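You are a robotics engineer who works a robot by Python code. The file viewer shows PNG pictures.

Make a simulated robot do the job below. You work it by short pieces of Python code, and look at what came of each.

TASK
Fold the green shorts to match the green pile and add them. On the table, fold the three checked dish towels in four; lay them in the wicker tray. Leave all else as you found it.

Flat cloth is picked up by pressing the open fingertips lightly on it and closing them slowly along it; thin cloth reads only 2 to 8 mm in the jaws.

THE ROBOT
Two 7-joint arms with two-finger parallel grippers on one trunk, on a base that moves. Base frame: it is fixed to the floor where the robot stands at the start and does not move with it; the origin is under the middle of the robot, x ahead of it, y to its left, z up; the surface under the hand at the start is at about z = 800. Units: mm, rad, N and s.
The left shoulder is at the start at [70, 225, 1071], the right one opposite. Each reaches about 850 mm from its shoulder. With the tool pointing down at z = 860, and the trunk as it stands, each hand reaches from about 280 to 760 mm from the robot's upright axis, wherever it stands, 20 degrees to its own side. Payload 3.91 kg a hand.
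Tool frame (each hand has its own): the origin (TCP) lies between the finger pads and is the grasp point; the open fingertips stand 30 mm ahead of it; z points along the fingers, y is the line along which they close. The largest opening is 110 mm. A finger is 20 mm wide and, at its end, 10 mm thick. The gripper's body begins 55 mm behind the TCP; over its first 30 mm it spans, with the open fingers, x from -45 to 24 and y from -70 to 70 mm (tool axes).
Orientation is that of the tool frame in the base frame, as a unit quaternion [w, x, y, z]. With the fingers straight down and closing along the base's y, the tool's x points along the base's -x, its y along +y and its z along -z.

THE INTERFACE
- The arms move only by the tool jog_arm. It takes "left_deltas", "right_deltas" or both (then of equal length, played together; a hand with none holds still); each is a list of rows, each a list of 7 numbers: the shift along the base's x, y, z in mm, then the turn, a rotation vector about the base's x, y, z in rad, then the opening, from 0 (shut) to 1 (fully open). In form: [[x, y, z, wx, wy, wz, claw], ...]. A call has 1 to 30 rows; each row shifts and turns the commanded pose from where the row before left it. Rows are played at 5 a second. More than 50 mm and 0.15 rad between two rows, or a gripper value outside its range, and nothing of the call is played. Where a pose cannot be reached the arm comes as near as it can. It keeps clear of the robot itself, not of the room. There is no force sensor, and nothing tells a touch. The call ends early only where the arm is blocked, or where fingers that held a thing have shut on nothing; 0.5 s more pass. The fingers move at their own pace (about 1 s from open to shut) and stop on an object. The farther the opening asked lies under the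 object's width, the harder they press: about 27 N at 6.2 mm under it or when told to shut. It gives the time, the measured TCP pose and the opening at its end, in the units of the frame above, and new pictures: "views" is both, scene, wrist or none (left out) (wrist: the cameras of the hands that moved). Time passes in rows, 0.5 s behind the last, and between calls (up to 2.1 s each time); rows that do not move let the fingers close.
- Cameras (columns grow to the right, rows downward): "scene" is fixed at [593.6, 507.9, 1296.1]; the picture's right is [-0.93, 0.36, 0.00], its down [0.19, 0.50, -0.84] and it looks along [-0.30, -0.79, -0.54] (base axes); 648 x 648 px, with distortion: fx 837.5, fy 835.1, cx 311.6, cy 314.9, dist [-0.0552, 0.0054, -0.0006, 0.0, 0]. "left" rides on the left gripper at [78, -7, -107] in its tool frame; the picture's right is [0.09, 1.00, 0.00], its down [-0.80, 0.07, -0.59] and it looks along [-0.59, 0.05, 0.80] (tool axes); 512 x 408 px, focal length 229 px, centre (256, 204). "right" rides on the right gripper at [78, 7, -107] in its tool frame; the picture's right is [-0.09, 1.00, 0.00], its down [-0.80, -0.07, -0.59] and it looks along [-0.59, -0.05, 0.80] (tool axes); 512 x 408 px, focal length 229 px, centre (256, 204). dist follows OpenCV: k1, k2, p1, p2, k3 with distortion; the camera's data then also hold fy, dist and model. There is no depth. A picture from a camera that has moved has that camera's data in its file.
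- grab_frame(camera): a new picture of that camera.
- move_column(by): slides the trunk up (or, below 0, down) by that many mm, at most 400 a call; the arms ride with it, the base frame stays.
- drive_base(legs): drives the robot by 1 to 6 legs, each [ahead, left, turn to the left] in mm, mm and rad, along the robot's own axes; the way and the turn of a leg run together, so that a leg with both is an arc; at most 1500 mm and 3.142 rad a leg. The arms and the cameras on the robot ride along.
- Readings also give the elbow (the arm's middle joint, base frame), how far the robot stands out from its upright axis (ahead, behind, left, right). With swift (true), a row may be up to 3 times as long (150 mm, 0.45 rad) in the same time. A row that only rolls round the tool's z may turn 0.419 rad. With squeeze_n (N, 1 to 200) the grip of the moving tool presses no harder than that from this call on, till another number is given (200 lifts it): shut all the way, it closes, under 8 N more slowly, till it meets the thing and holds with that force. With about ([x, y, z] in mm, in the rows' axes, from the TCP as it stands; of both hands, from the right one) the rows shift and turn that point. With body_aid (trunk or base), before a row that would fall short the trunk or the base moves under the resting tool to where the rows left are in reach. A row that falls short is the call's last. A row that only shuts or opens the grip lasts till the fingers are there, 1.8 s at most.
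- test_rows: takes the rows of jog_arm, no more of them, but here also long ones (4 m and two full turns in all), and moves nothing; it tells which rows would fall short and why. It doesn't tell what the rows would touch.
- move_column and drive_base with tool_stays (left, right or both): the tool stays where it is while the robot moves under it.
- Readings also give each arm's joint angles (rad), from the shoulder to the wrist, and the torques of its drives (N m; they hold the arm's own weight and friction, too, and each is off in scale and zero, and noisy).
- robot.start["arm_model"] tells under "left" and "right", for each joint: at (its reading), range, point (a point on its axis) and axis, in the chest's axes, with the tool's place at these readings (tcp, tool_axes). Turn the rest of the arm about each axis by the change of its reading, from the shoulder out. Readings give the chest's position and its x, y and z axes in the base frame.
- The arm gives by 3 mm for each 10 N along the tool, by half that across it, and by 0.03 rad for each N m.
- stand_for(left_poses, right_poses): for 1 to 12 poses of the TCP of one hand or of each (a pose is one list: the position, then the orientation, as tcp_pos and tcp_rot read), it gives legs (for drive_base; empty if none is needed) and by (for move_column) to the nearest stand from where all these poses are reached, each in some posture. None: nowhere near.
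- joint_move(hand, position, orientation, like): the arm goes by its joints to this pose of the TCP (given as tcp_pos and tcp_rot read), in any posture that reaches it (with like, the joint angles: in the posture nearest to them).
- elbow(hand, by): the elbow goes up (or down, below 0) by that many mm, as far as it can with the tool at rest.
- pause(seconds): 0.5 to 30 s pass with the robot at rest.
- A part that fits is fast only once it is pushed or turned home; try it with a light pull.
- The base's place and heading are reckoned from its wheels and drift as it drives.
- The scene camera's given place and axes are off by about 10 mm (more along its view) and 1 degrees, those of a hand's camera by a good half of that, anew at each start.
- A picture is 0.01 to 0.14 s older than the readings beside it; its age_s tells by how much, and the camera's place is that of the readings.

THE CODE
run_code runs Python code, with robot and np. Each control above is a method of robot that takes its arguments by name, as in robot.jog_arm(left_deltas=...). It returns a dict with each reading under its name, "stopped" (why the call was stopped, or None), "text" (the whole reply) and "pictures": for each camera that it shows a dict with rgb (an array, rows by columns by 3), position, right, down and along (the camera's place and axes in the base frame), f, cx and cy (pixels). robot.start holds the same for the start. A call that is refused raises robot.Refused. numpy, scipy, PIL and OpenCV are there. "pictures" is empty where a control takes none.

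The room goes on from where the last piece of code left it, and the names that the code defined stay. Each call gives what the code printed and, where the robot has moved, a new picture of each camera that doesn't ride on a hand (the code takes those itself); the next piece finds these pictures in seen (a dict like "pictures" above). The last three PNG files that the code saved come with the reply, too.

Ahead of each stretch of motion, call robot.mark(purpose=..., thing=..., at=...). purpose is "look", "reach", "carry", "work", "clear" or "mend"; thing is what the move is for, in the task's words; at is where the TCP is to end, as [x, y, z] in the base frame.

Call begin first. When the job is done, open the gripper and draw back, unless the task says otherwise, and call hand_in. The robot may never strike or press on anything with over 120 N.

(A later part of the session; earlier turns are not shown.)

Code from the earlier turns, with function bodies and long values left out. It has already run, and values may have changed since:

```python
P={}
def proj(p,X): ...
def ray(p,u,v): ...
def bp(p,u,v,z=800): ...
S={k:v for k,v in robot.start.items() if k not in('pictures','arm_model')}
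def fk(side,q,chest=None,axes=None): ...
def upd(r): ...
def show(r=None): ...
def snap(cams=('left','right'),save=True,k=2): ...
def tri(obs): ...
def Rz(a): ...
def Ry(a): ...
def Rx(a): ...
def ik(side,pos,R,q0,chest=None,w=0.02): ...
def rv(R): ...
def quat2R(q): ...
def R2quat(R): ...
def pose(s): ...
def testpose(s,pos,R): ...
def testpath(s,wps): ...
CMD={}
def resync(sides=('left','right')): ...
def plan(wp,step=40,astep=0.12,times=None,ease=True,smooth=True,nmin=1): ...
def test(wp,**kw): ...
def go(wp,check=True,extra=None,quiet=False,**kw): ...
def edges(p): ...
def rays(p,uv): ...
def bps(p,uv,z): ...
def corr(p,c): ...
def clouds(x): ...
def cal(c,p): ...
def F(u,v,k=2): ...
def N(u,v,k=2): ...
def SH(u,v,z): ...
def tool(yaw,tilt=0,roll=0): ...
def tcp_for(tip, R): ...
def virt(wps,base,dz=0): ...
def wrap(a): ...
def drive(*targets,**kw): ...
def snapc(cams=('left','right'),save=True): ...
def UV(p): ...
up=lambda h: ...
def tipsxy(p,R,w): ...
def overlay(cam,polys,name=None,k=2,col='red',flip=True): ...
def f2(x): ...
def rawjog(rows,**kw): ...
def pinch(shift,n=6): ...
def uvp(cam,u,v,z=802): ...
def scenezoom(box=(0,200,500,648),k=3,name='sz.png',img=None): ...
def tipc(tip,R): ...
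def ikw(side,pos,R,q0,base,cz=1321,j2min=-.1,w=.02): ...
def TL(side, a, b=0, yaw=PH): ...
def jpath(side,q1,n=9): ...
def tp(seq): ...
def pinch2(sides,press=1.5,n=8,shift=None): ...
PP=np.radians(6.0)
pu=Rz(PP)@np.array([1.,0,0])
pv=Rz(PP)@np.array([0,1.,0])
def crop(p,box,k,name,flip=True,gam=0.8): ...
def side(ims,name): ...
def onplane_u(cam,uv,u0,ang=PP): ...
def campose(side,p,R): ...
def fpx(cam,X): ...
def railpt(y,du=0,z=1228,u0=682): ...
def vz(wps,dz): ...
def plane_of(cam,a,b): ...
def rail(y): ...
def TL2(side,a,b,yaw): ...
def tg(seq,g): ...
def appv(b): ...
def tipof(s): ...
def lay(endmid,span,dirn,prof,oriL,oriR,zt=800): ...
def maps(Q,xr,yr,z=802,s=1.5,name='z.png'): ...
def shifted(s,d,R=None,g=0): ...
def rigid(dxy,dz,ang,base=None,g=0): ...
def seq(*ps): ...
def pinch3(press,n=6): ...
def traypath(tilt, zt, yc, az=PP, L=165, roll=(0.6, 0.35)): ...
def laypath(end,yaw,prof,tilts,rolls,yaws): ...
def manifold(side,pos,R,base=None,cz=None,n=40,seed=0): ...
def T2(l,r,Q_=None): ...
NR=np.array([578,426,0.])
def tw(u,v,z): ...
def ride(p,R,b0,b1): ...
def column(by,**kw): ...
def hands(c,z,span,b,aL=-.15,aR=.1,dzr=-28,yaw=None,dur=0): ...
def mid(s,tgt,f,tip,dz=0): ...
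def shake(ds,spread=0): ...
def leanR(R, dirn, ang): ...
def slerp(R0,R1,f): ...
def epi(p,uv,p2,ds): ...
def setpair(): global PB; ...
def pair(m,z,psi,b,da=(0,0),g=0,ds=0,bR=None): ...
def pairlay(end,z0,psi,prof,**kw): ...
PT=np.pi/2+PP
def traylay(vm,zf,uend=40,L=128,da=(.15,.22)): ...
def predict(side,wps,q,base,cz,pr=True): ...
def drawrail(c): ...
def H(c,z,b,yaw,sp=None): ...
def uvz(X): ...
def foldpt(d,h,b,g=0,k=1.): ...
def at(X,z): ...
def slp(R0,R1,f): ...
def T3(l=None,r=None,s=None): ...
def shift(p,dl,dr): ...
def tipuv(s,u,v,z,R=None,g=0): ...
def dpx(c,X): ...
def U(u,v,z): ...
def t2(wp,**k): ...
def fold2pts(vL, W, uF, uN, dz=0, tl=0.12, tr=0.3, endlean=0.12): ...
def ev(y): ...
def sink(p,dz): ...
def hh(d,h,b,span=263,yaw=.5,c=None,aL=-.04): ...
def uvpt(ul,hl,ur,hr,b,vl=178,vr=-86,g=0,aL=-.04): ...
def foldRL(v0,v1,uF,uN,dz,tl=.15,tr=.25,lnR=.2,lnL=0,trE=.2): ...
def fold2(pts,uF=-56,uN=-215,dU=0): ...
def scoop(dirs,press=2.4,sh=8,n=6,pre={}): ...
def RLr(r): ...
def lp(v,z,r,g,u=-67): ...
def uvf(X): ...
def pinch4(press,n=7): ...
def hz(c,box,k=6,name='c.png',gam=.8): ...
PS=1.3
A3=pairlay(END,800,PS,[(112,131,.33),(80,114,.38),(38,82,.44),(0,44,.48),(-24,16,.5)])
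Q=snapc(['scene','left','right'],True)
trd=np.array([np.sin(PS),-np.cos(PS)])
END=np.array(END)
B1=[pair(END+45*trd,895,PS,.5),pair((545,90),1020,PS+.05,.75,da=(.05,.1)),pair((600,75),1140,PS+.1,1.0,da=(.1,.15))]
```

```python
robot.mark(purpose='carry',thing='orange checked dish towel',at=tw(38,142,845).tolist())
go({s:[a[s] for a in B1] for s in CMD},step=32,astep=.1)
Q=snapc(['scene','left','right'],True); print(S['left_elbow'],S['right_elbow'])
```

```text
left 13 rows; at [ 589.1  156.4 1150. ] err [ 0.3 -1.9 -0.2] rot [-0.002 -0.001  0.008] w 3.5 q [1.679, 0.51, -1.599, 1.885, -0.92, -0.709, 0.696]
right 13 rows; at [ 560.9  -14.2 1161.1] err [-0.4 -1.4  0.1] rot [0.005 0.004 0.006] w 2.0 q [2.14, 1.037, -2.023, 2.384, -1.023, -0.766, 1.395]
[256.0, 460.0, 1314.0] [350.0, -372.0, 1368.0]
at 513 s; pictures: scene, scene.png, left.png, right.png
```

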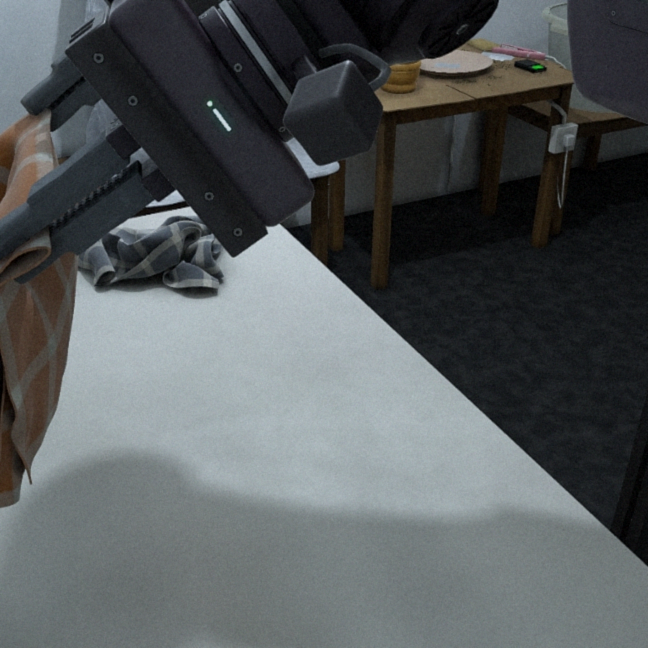

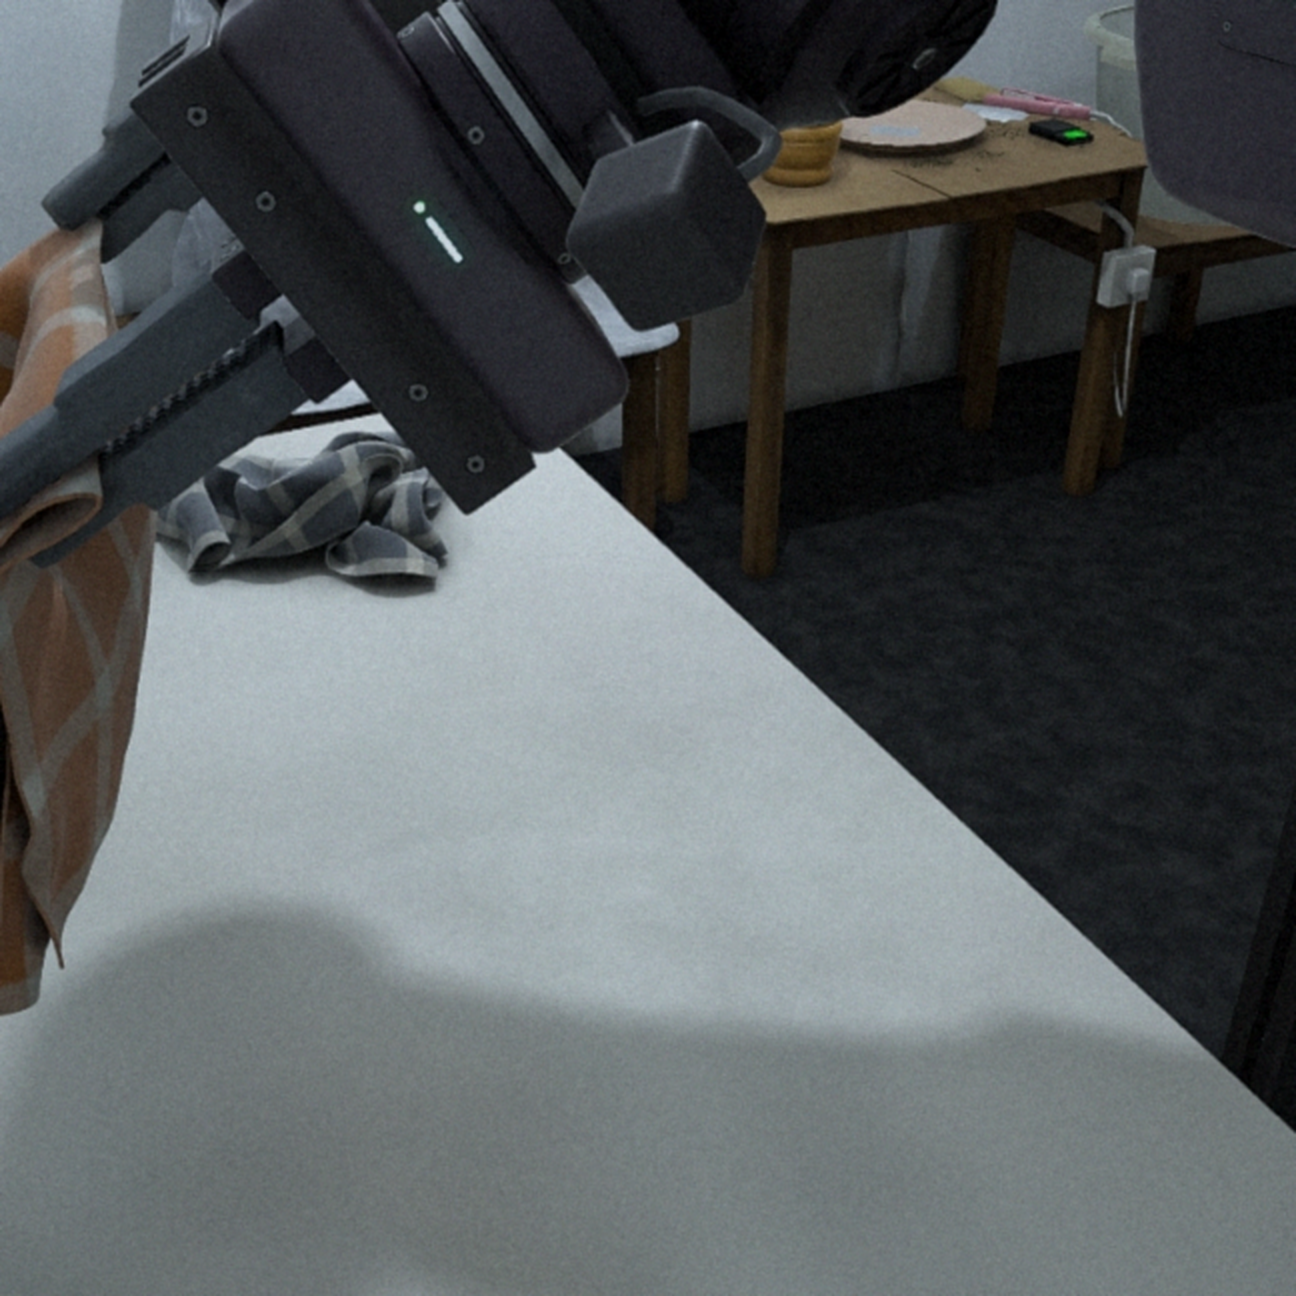

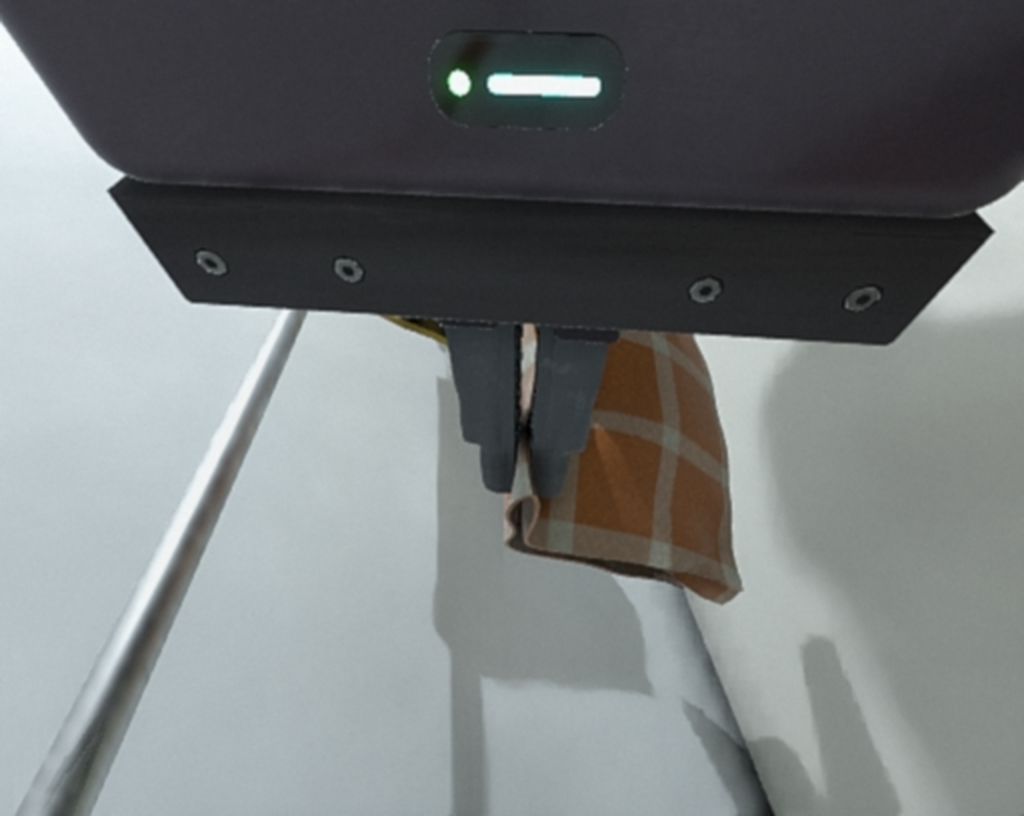

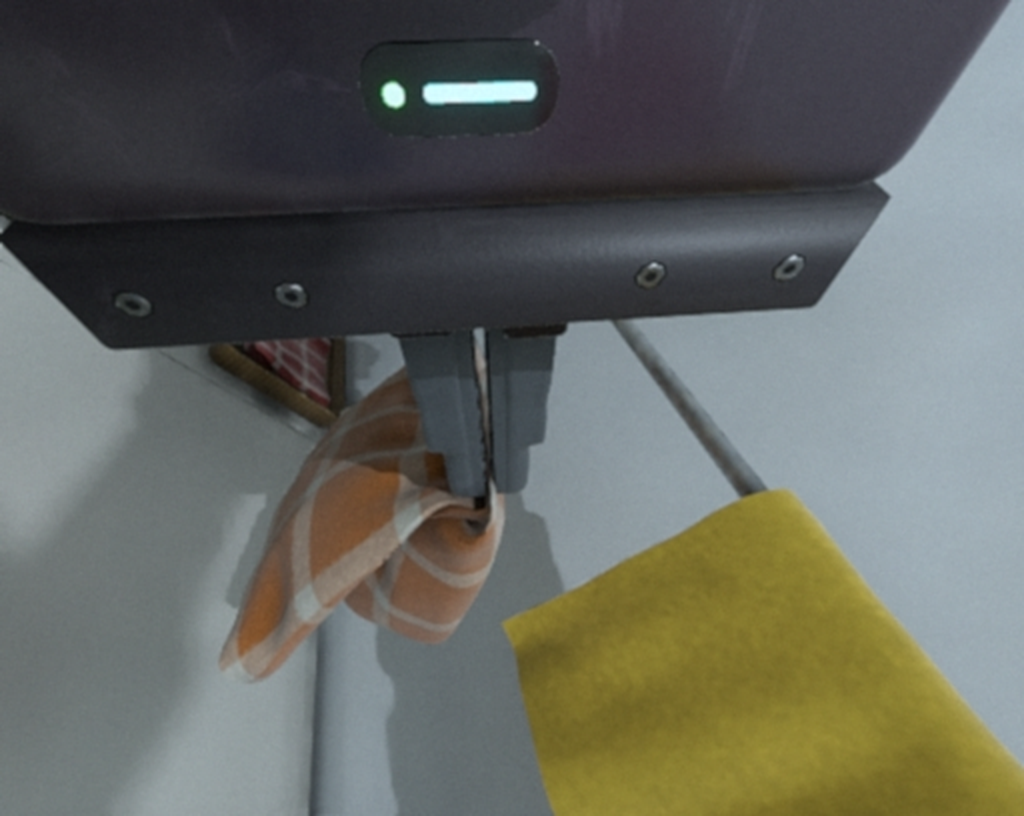

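```python
r=upd(robot.elbow(hand='left',by=120)); print(S['left_elbow'],S['left_joint angles'],S['left_grip_width'])
drive((19,55,.5))
print(S['left_elbow'])
column(-160)
show(); print(S['left_elbow'],S['right_elbow'])
da=(.15,.22)
B2=[pair((598,440),985,PT,1.0,da=da),pair(tw(94,110,0),980,PT,1.08,da=da)]
print(t2({s:[a[s] for a in B2] for s in CMD}))
Q=snapc(['left','right'],True)
```

```text
[244.0, 407.0, 1441.0] [2.175, 0.33, -2.152, 1.916, -0.637, -0.508, 1.047] 3.5
base [20.3   54.4    0.505] stopped None t 516.9 L [542.7, 316.0, 1149.7] R [556.7, 143.5, 1160.7] 3.5 2.0
[148.0, 476.0, 1441.0]
chest [24.8, 56.6, 1125.4] stopped None [('left', array([-0.1, -0.8,  0.7])), ('right', array([ 0.2, -0.6,  0.2]))]
left [542.6, 315.2, 990.4] [0.302, 0.607, 0.634, 0.372] w 3.5 q [2.176, 0.332, -2.15, 1.916, -0.639, -0.506, 1.047]
right [556.9, 142.9, 1000.9] [-0.464, 0.695, -0.516, 0.188] w 2.0 q [2.136, 1.035, -2.025, 2.381, -1.018, -0.77, 1.391]
base [20.3, 54.5, 0.505] chest [24.8, 56.6, 1125.4] t 519.9 stopped None
[148.0, 476.0, 1281.0] [439.0, -255.0, 1209.0]
ok
at 521 s; pictures: scene, left.png, right.png
```

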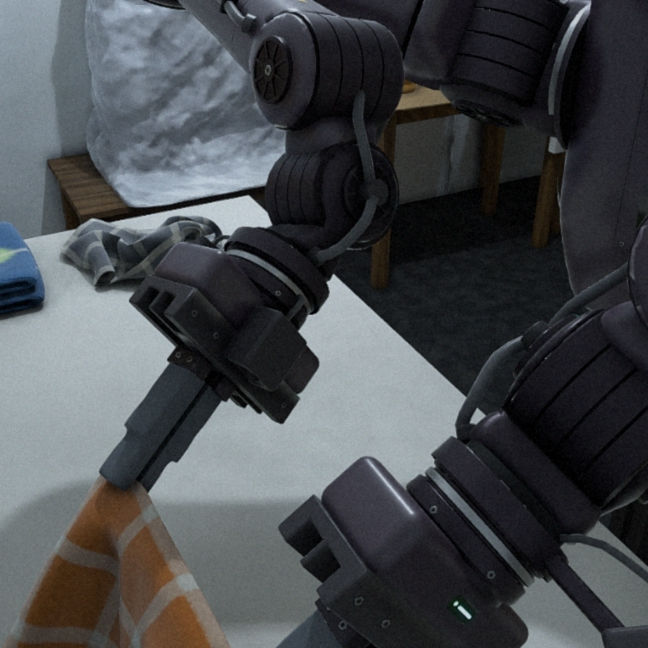

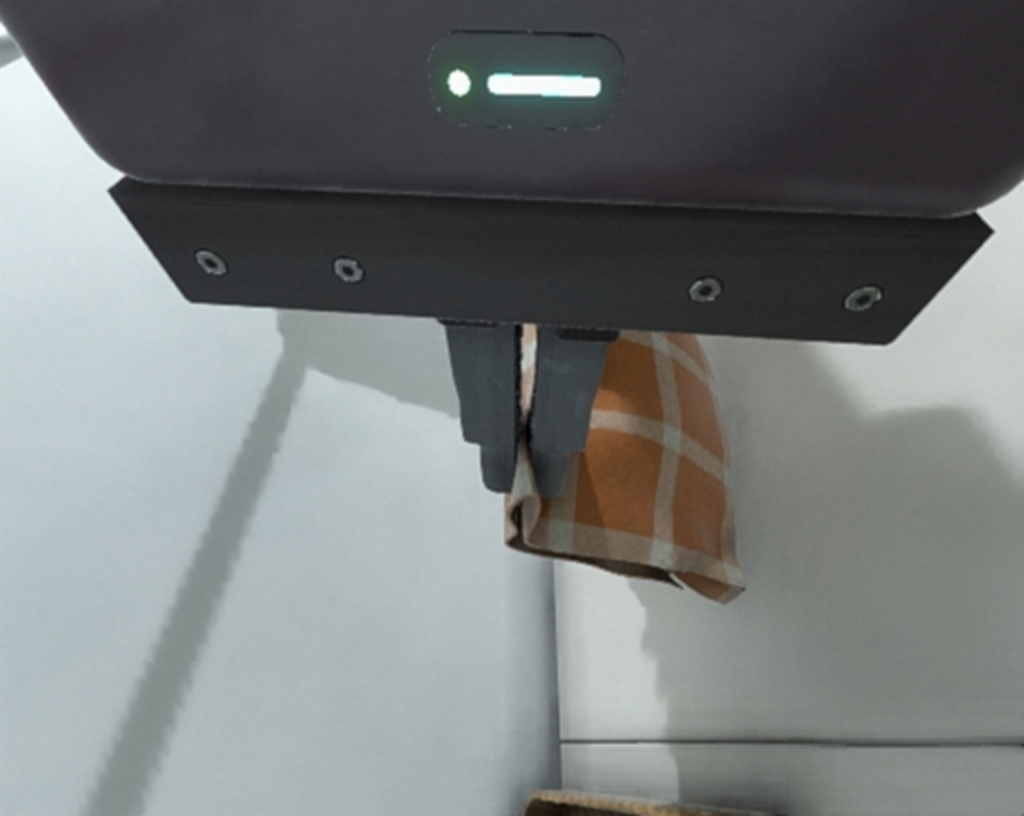

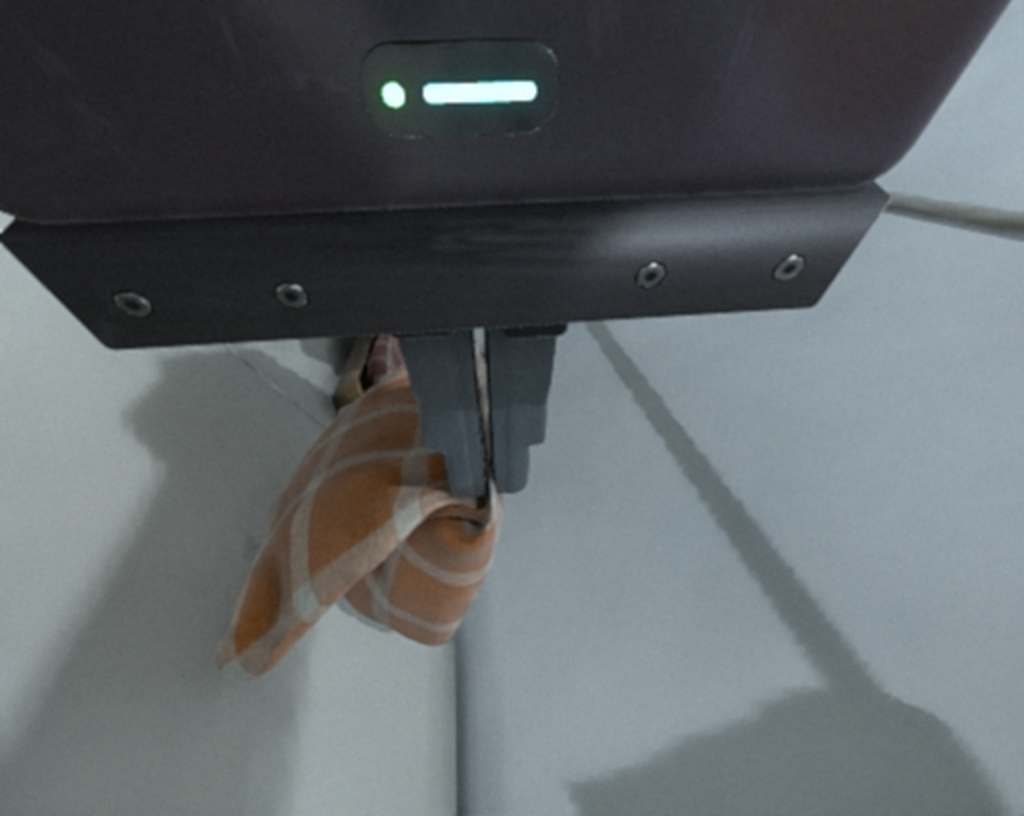

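```python
B2=[pair((598,440),990,PT,1.0,da=da),pair(tw(100,120,0),985,PT,1.08,da=da)]
print(t2({s:[a[s] for a in B2] for s in CMD}))
go({s:[a[s] for a in B2] for s in CMD},step=30,astep=.1)
print(S['left_elbow'],S['right_elbow'])
Q=snapc(['left','right'],True)
```

```text
ok
left 13 rows; at [629.8 632.5 992.8] err [-0.7  1.1 -0.3] rot [-0.002 -0.003  0.   ] w 3.5 q [1.834, 0.593, -2.11, 1.127, -0.271, -0.023, 0.316]
right 13 rows; at [ 650.6  460.8 1003.7] err [-0.8  2.   0. ] rot [-0.002  0.004 -0.003] w 2.0 q [1.848, 0.058, -1.984, 1.161, -0.677, -0.55, 1.162]
[120.0, 542.0, 1184.0] [445.0, 34.0, 1201.0]
at 527 s; pictures: scene, left.png, right.png
```

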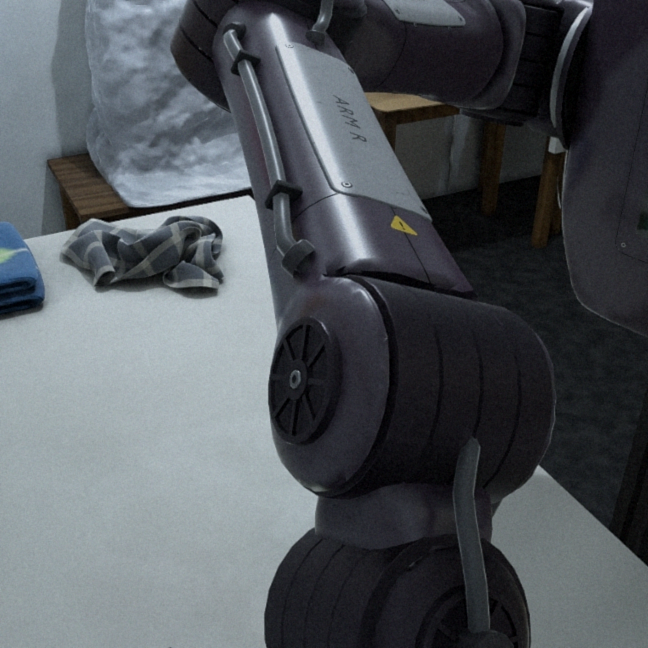

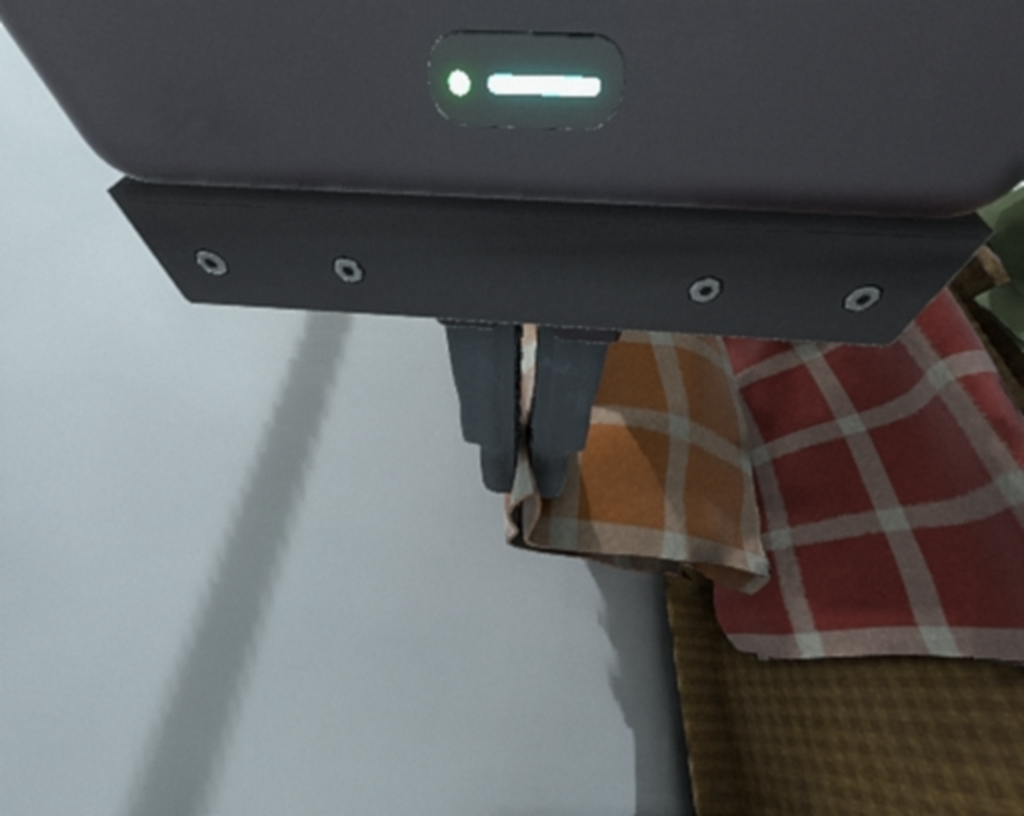

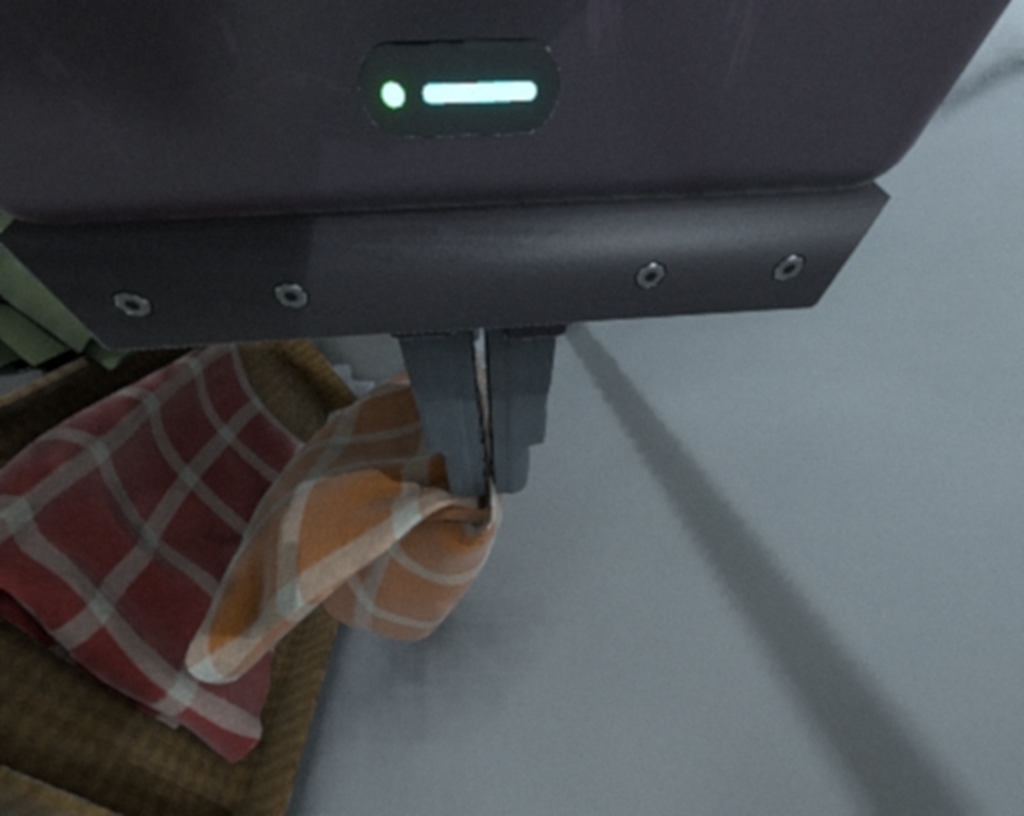

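```python
def tuv(X): d=np.array(X)-NR; return np.array([d@pu,d@pv,X[2]]).round(0)
for px in [(735,640),(805,658),(940,658)]: print('L',px,tuv(bp(Q['left'],*F(*px),z=812)))
for px in [(235,762),(262,735),(70,650),(5,595),(235,345),(195,350)]: print('R',px,tuv(bp(Q['right'],*F(*px),z=812)))
print('tips',tuv(tipof('left')),tuv(tipof('right')))
def onsphere(c,px,cen,r):
    p=Q[c]; a=bp(p,*F(*px),z=700); o=np.array(p['position']); d=(a-o)/np.linalg.norm(a-o); b=d@(o-cen); disc=b*b-((o-cen)@(o-cen)-r*r)
    return o+d*(-b+np.sqrt(max(disc,0)))
for px,r in [((205,675),135),((415,638),138)]: print('hangR',px,tuv(onsphere('right',px,tipof('right'),r)))
for px,r in [((768,578),125),((755,593),135),((705,582),125)]: print('hangL',px,tuv(onsphere('left',px,tipof('left'),r)))
TLs=traylay(142,zf=818,uend=38)
TLs[-1]=pair(tw(38,142,0),840,PT,.33,da=da)
print(t2({s:[a[s] for a in TLs] for s in CMD}))
predict('left',[a['left'] for a in TLs],S['left_joint angles'],S['robot x, y, heading'],S['chest position'][2])
```

```text
L (735, 640) [164. 240. 812.]
L (805, 658) [127. 249. 812.]
L (940, 658) [ 75. 250. 812.]
R (235, 762) [172.  37. 812.]
R (262, 735) [180.  52. 812.]
R (70, 650) [ 85.  43. 812.]
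R (5, 595) [ 54.  48. 812.]
R (235, 345) [ 31. 276. 812.]
R (195, 350) [ 19. 234. 812.]
tips [100. 201. 979.] [100.  39. 991.]
hangR (205, 675) [116.  31. 857.]
hangR (415, 638) [191.  75. 894.]
hangL (768, 578) [106. 222. 856.]
hangL (755, 593) [120. 226. 848.]
hangL (705, 582) [135. 220. 860.]
ok
left [686. 659. 976.] [ 1.63  0.28 -2.11  0.51 -0.19  0.24  0.32] 0.1 [ 197.  484. 1134.]
left [681. 659. 950.] [ 1.6   0.2  -2.16  0.38 -0.26  0.33  0.33] 0.0 [ 211.  468. 1123.]
left [653. 656. 932.] [ 1.66  0.26 -2.21  0.52 -0.4   0.35  0.33] 0.0 [ 200.  481. 1143.]
left [620. 652. 906.] [ 1.68  0.19 -2.34  0.45 -0.57  0.53  0.33] 0.0 [ 212.  465. 1145.]
left [594. 650. 879.] [ 1.65  0.13 -2.48  0.38 -0.64  0.67  0.35] 0.0 [ 221.  453. 1135.]
left [583. 649. 862.] [ 1.57  0.05 -2.57  0.22 -0.72  0.81  0.31] 5.5 [ 233.  433. 1111.]
at 527 s; pictures: scene
```

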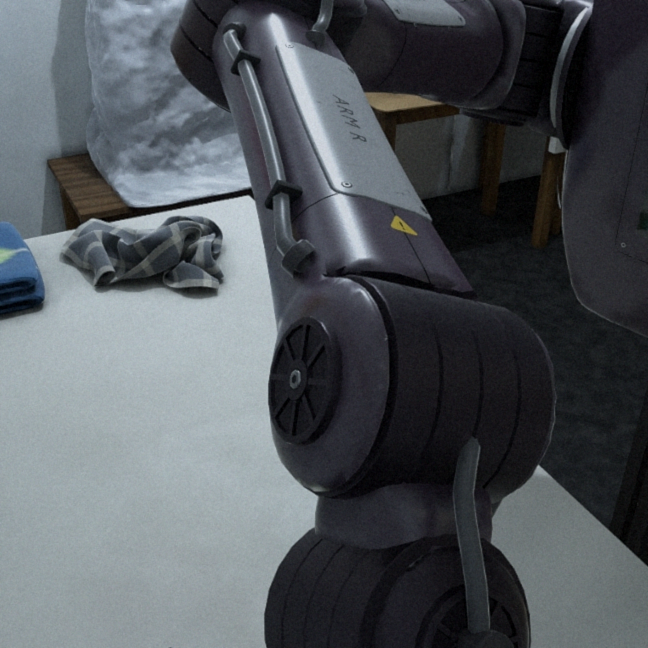

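```python
prof=[(150,966,1.1),(146,940,1.0),(116,919,.85),(78,890,.62),(49,860,.46),(35,842,.36)]
TLs=[pair(tw(u,142,0),z,PT,b,da=da) for u,z,b in prof]
print(t2({s:[a[s] for a in TLs] for s in CMD}))
go({s:[a[s] for a in TLs] for s in CMD},step=22,astep=.09)
print(S['left_elbow'],S['right_elbow'])
Q=snapc(['left','right'],True)
```

```text
ok
left 12 rows; at [582.  649.3 864. ] err [2.6 1.2 0.1] rot [-0.002 -0.002  0.002] w 3.5 q [1.618, 0.084, -2.498, 0.298, -0.757, 0.745, 0.272]
right 12 rows; at [598.5 475.7 872.9] err [-0.   0.3 -0.2] rot [-0.002 -0.003 -0.002] w 2.0 q [1.585, -0.087, -1.763, 0.721, -0.885, -0.012, 1.169]
[230.0, 443.0, 1125.0] [429.0, 76.0, 1128.0]
at 530 s; pictures: scene, left.png, right.png
```

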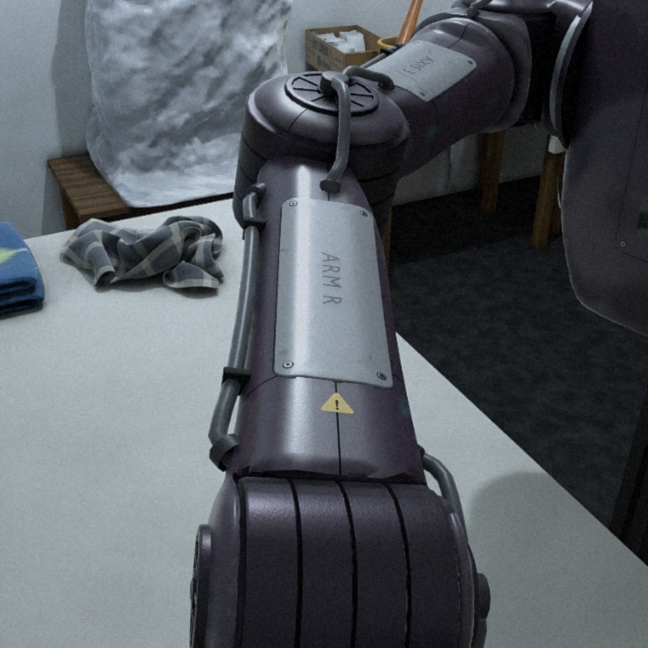

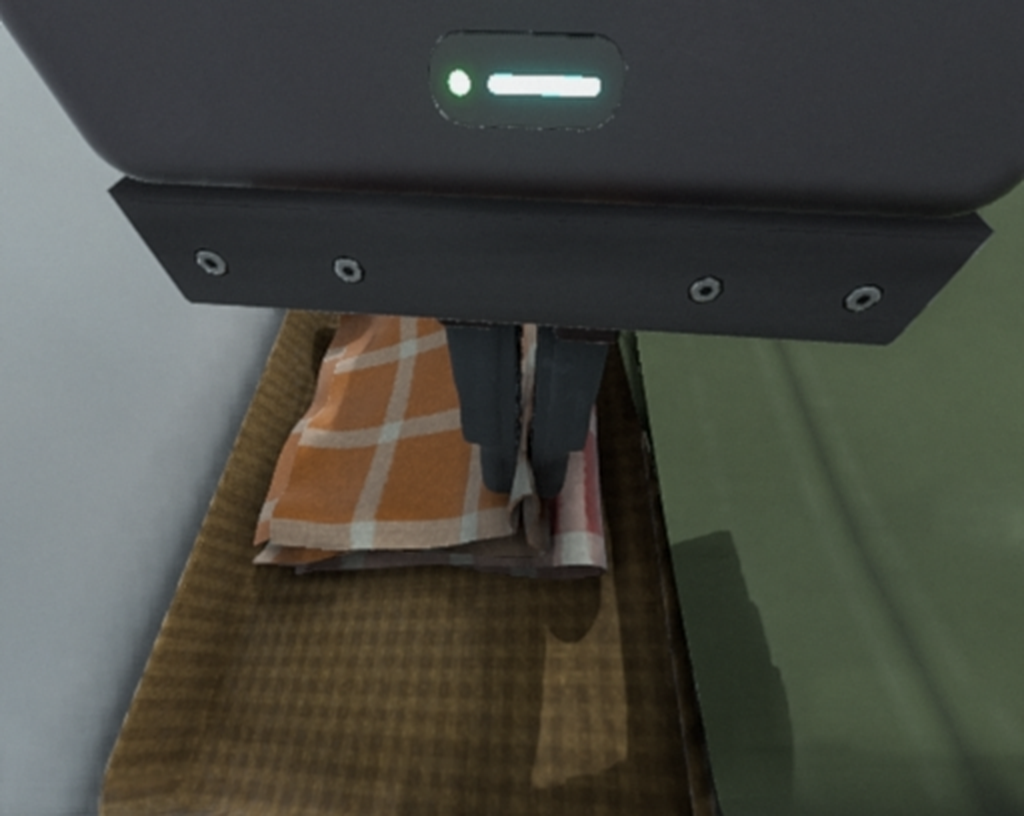

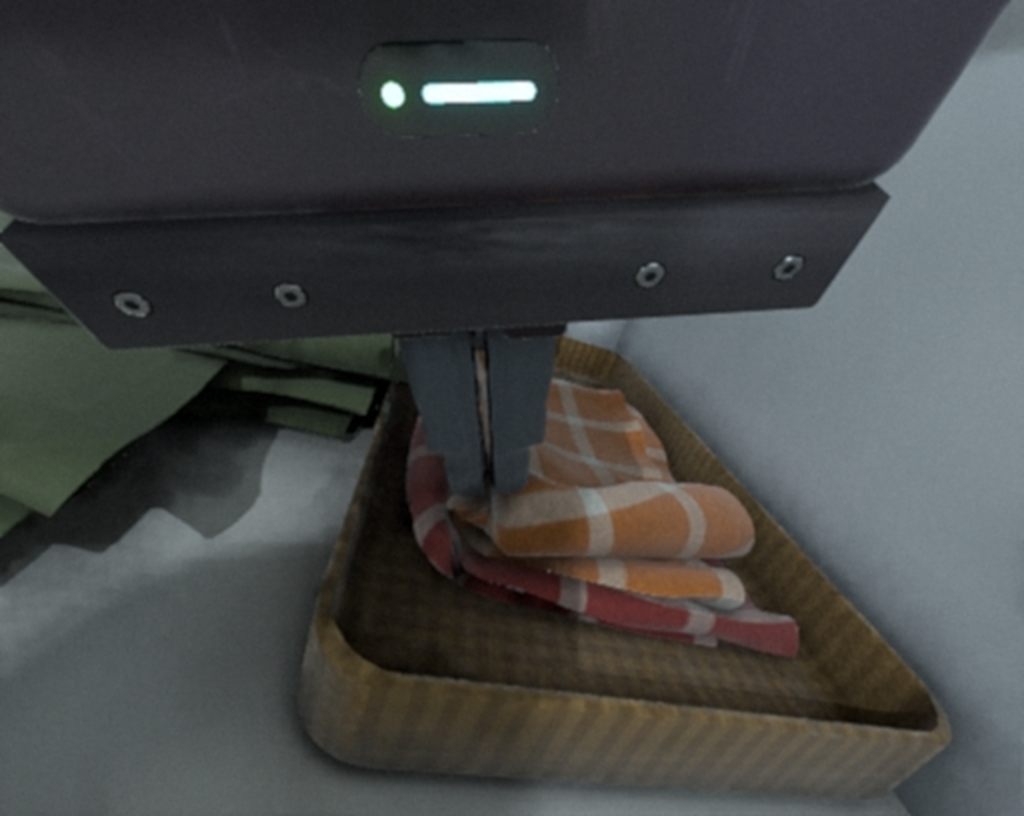

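```python
robot.mark(purpose='clear',thing='orange checked dish towel',at=[510,470,985])
rawjog({s:[[0,0,0,0,0,0,.12],[0,0,0,0,0,0,.24],[0,0,0,0,0,0,.24]] for s in CMD})
RLr=TL2('left',.05,.4,PP+.15); RRr=TL2('right',.25,.55,PP+.15)
wp={'left':[(CMD['left'][0]-25*CMD['left'][1][:,2],CMD['left'][1],.24),(CMD['left'][0]+np.array([-18,-14,65]),CMD['left'][1],.24)],
    'right':[(CMD['right'][0]-25*CMD['right'][1][:,2],CMD['right'][1],.24),(CMD['right'][0]+np.array([-18,-22,65]),CMD['right'][1],.24)]}
print(t2(wp))
go(wp,step=22)
Q=snapc(['left','right'],True); print(S['left_elbow'])
```

```text
left at [582.2 649.4 863.9] err [ 2.8  1.3 -0. ] w 26.5 stopped None
right at [599.1 475.2 872.9] err [ 0.6 -0.2 -0.2] w 26.0 stopped None
ok
left 5 rows; at [560.8 633.4 929.9] err [-0.6 -0.7  1. ] rot [-0.006 -0.001  0.001] w 26.5 q [1.833, 0.255, -2.229, 0.641, -1.002, 0.506, 0.134]
right 5 rows; at [580.4 452.5 937.9] err [-0.1 -0.9 -0.2] rot [-0.003 -0.001 -0.002] w 26.0 q [1.717, 0.047, -1.707, 0.988, -1.002, -0.04, 1.288]
[196.0, 478.0, 1190.0]
at 539 s; pictures: scene, left.png, right.png
```

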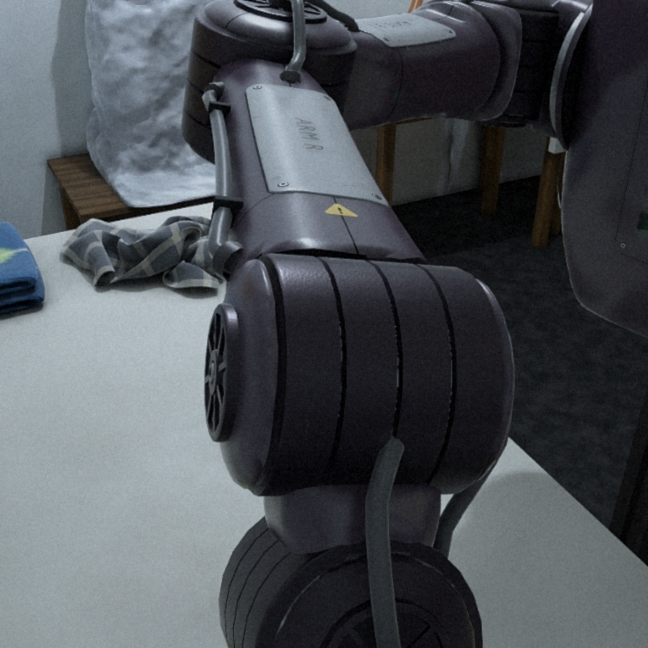

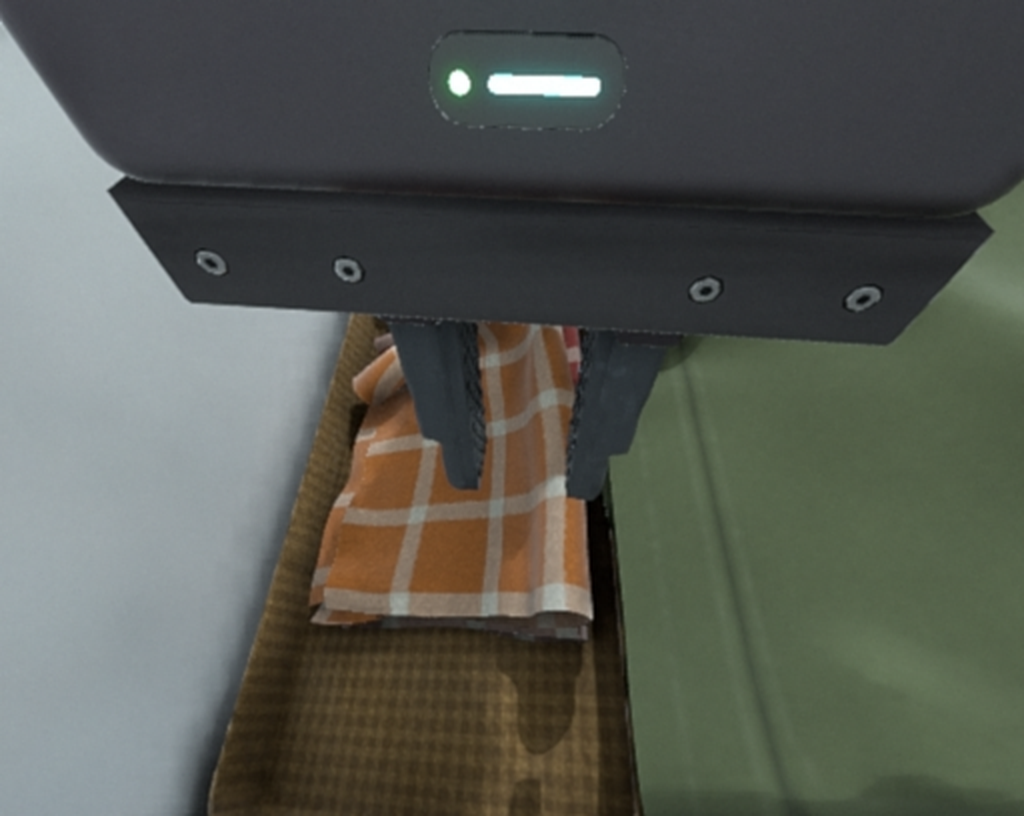

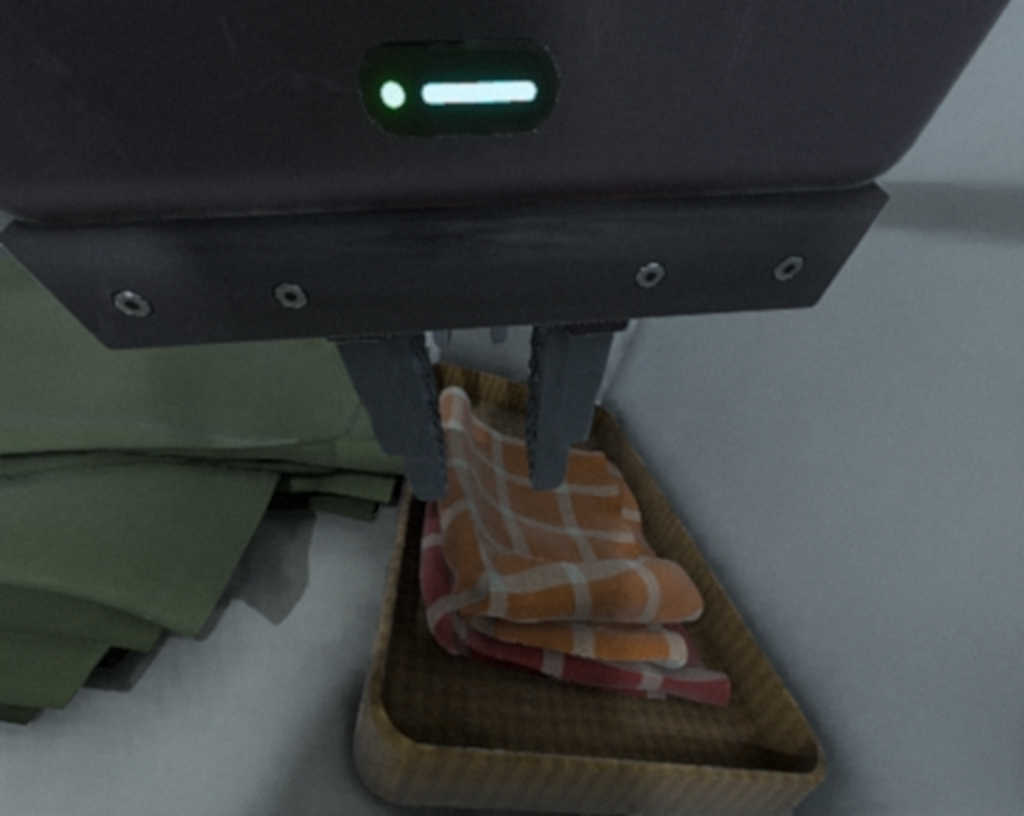

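```python
crop(P['left'],(280,310,640,660),3,'c.png'); crop(P['right'],(390,360,770,720),3,'d.png')
```

```text
at 539 s; pictures: c.png, d.png
```

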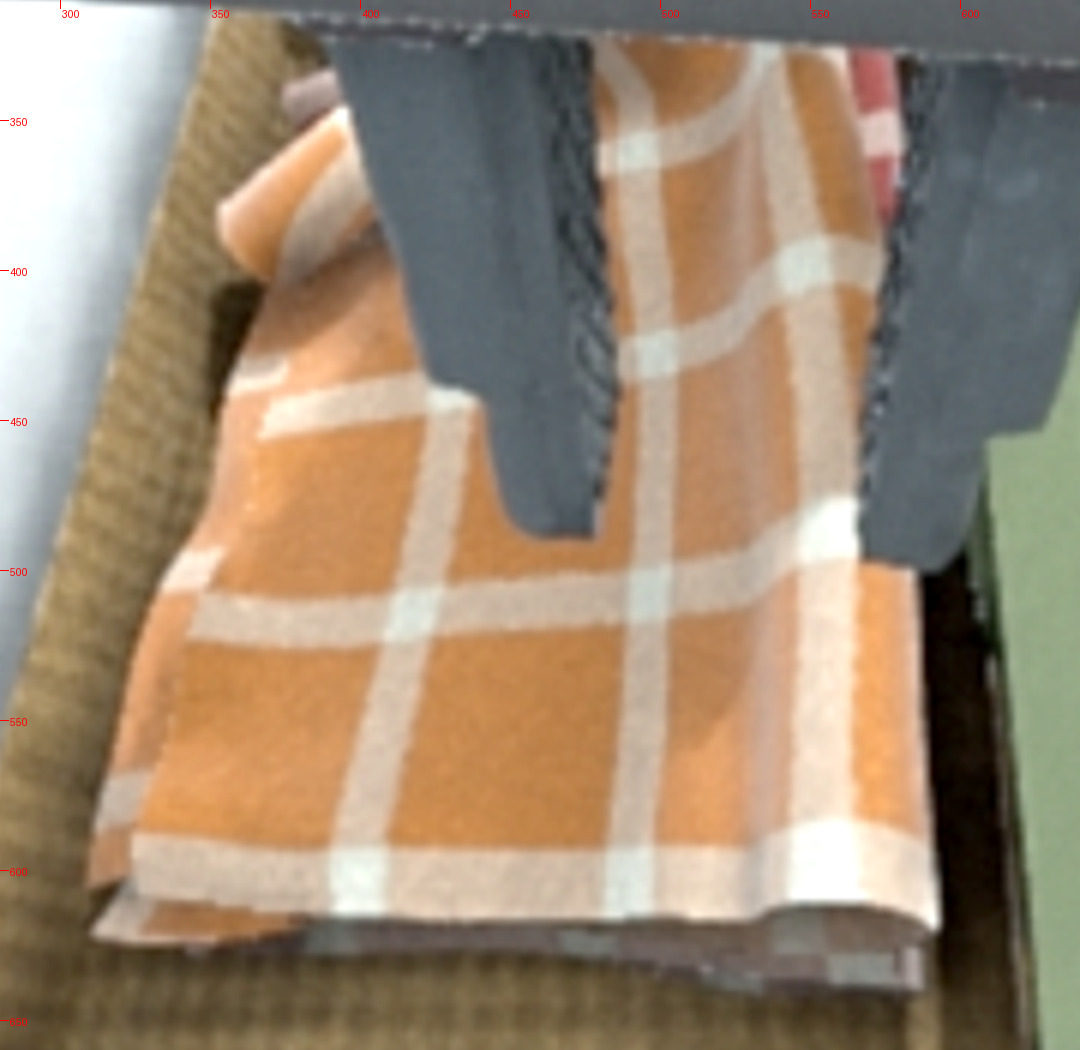

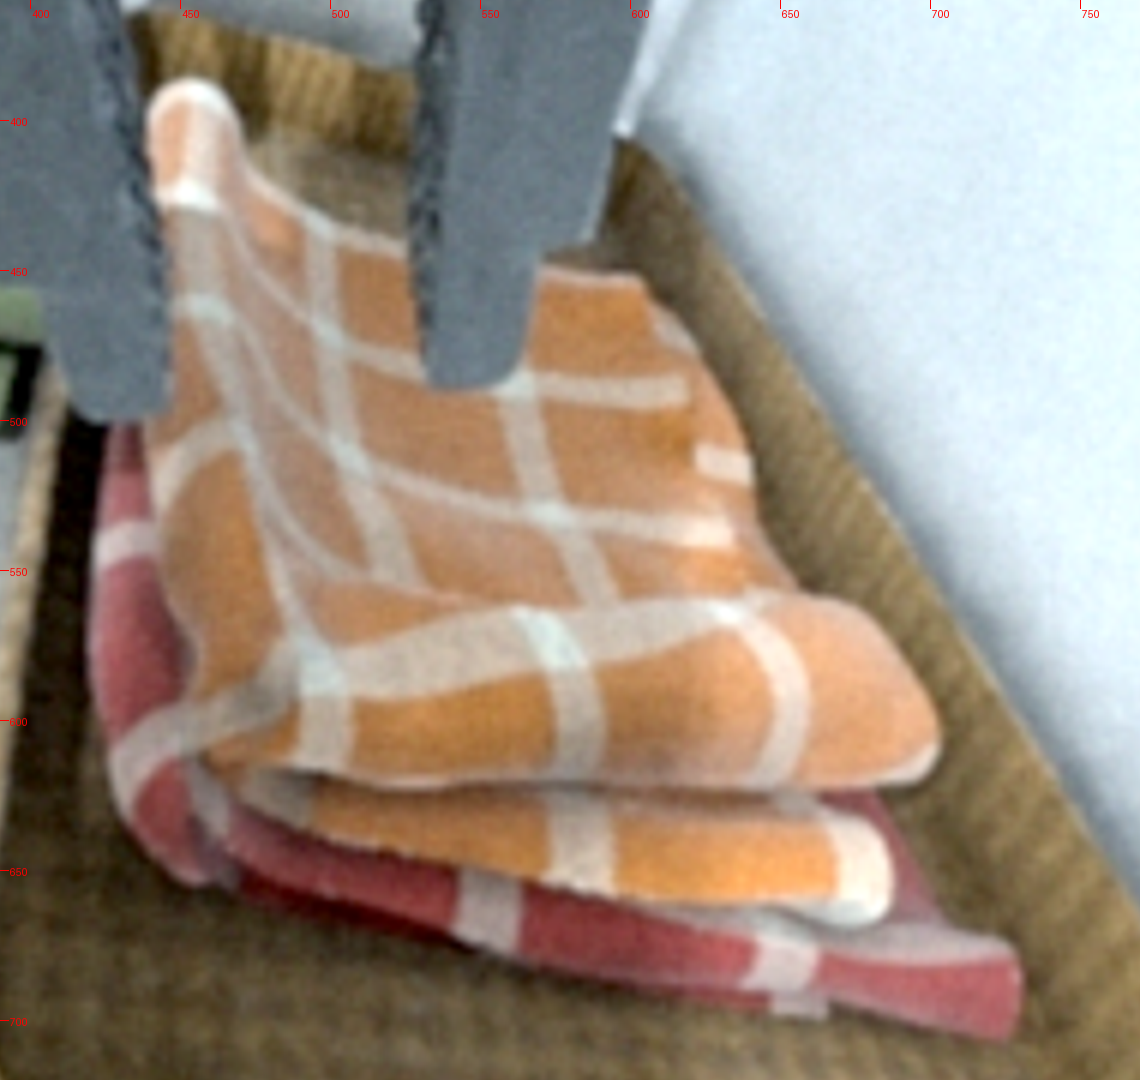

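```python
for l,r in [((417,513),(562,488)),((496,507),(499,469)),((556,485),(454,425)),((498,428),(505,512)),((548,397),(459,462)),((492,362),(520,553)),((555,598),(455,388)),((324,597),(604,454)),((353,385),(690,575))]:
    X,e=T3(l=l,r=r); print(l,tuv(X),e)
Qs=snapc(['scene'],False)
scenezoom((50,200,240,310),7,'c.png',img=P['scene'])
```

```text
(417, 513) [113. 190. 815.] 0.2
(496, 507) [ 62. 192. 817.] 0.3
(556, 485) [ 21. 194. 843.] 0.5
(498, 428) [ 63. 143. 818.] 0.7
(548, 397) [ 24. 146. 845.] 0.2
(492, 362) [ 66. 100. 826.] 1.1
(555, 598) [ 19. 244. 849.] 1.3
(324, 597) [156. 237. 827.] 0.6
(353, 385) [169. 100. 833.] 0.3
at 539 s; pictures: c.png
```

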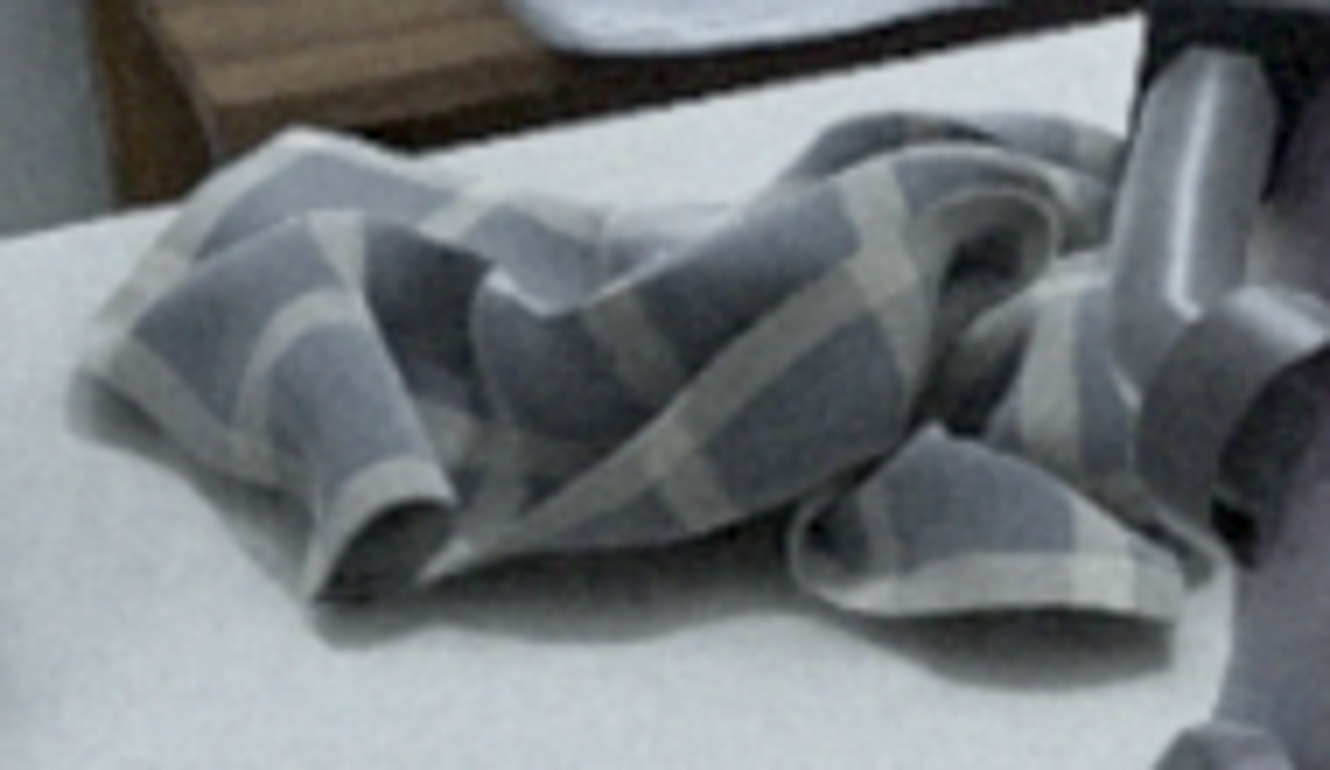

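```python
print({k:S[k] for k in S if 'out' in k or 'stands' in k}, robot.start.get('chest position'))
for px,z in [((218,287),815),((110,283),810),((60,254),810),((92,218),850),((183,261),835)]:
    print(px,bp(Qs['scene'],*px,z=z).round(0))
RLr=TL2('left',-.28,.3,.62); RRr=tool(.55,.25)
wp={'left':[((540,530,960),slp(CMD['left'][1],RLr,.45),.3),((470,350,965),RLr,.4)],
    'right':[((550,330,955),slp(CMD['right'][1],RRr,.4),.4),((500,120,965),RRr,.7)]}
print(t2(wp))
for s in wp: predict(s,[(np.array(p,float),R,g) for p,R,g in wp[s]],S[s+'_joint angles'],S['robot x, y, heading'],S['chest position'][2])
```

```text
{'stands out': [790.0, 260.0, 360.0, 290.0], "left joints allow a turn about the tool's z of": [3.316, -3.665], "right joints allow a turn about the tool's z of": [3.142, -4.887]} [3.8, 0.0, 1070.6]
(218, 287) [ 404. -336.  815.]
(110, 283) [ 521. -398.  810.]
(60, 254) [ 570. -497.  810.]
(92, 218) [ 523. -504.  850.]
(183, 261) [ 435. -377.  835.]
ok
left [540. 530. 960.] [ 1.93  0.4  -2.02  1.09 -1.1   0.33  0.56] 0.0 [ 158.  502. 1219.]
left [470. 350. 965.] [ 1.95  0.52 -1.8   1.75 -1.14  0.1   1.35] 0.0 [ 127.  523. 1223.]
right [550. 330. 955.] [ 1.76  0.35 -1.61  1.47 -1.28 -0.16  1.93] 0.0 [ 478.  -44. 1180.]
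right [500. 120. 965.] [ 2.02  0.85 -1.75  2.09 -1.47  0.1   2.77] 0.0 [ 462. -200. 1216.]
at 539 s; pictures: scene
```

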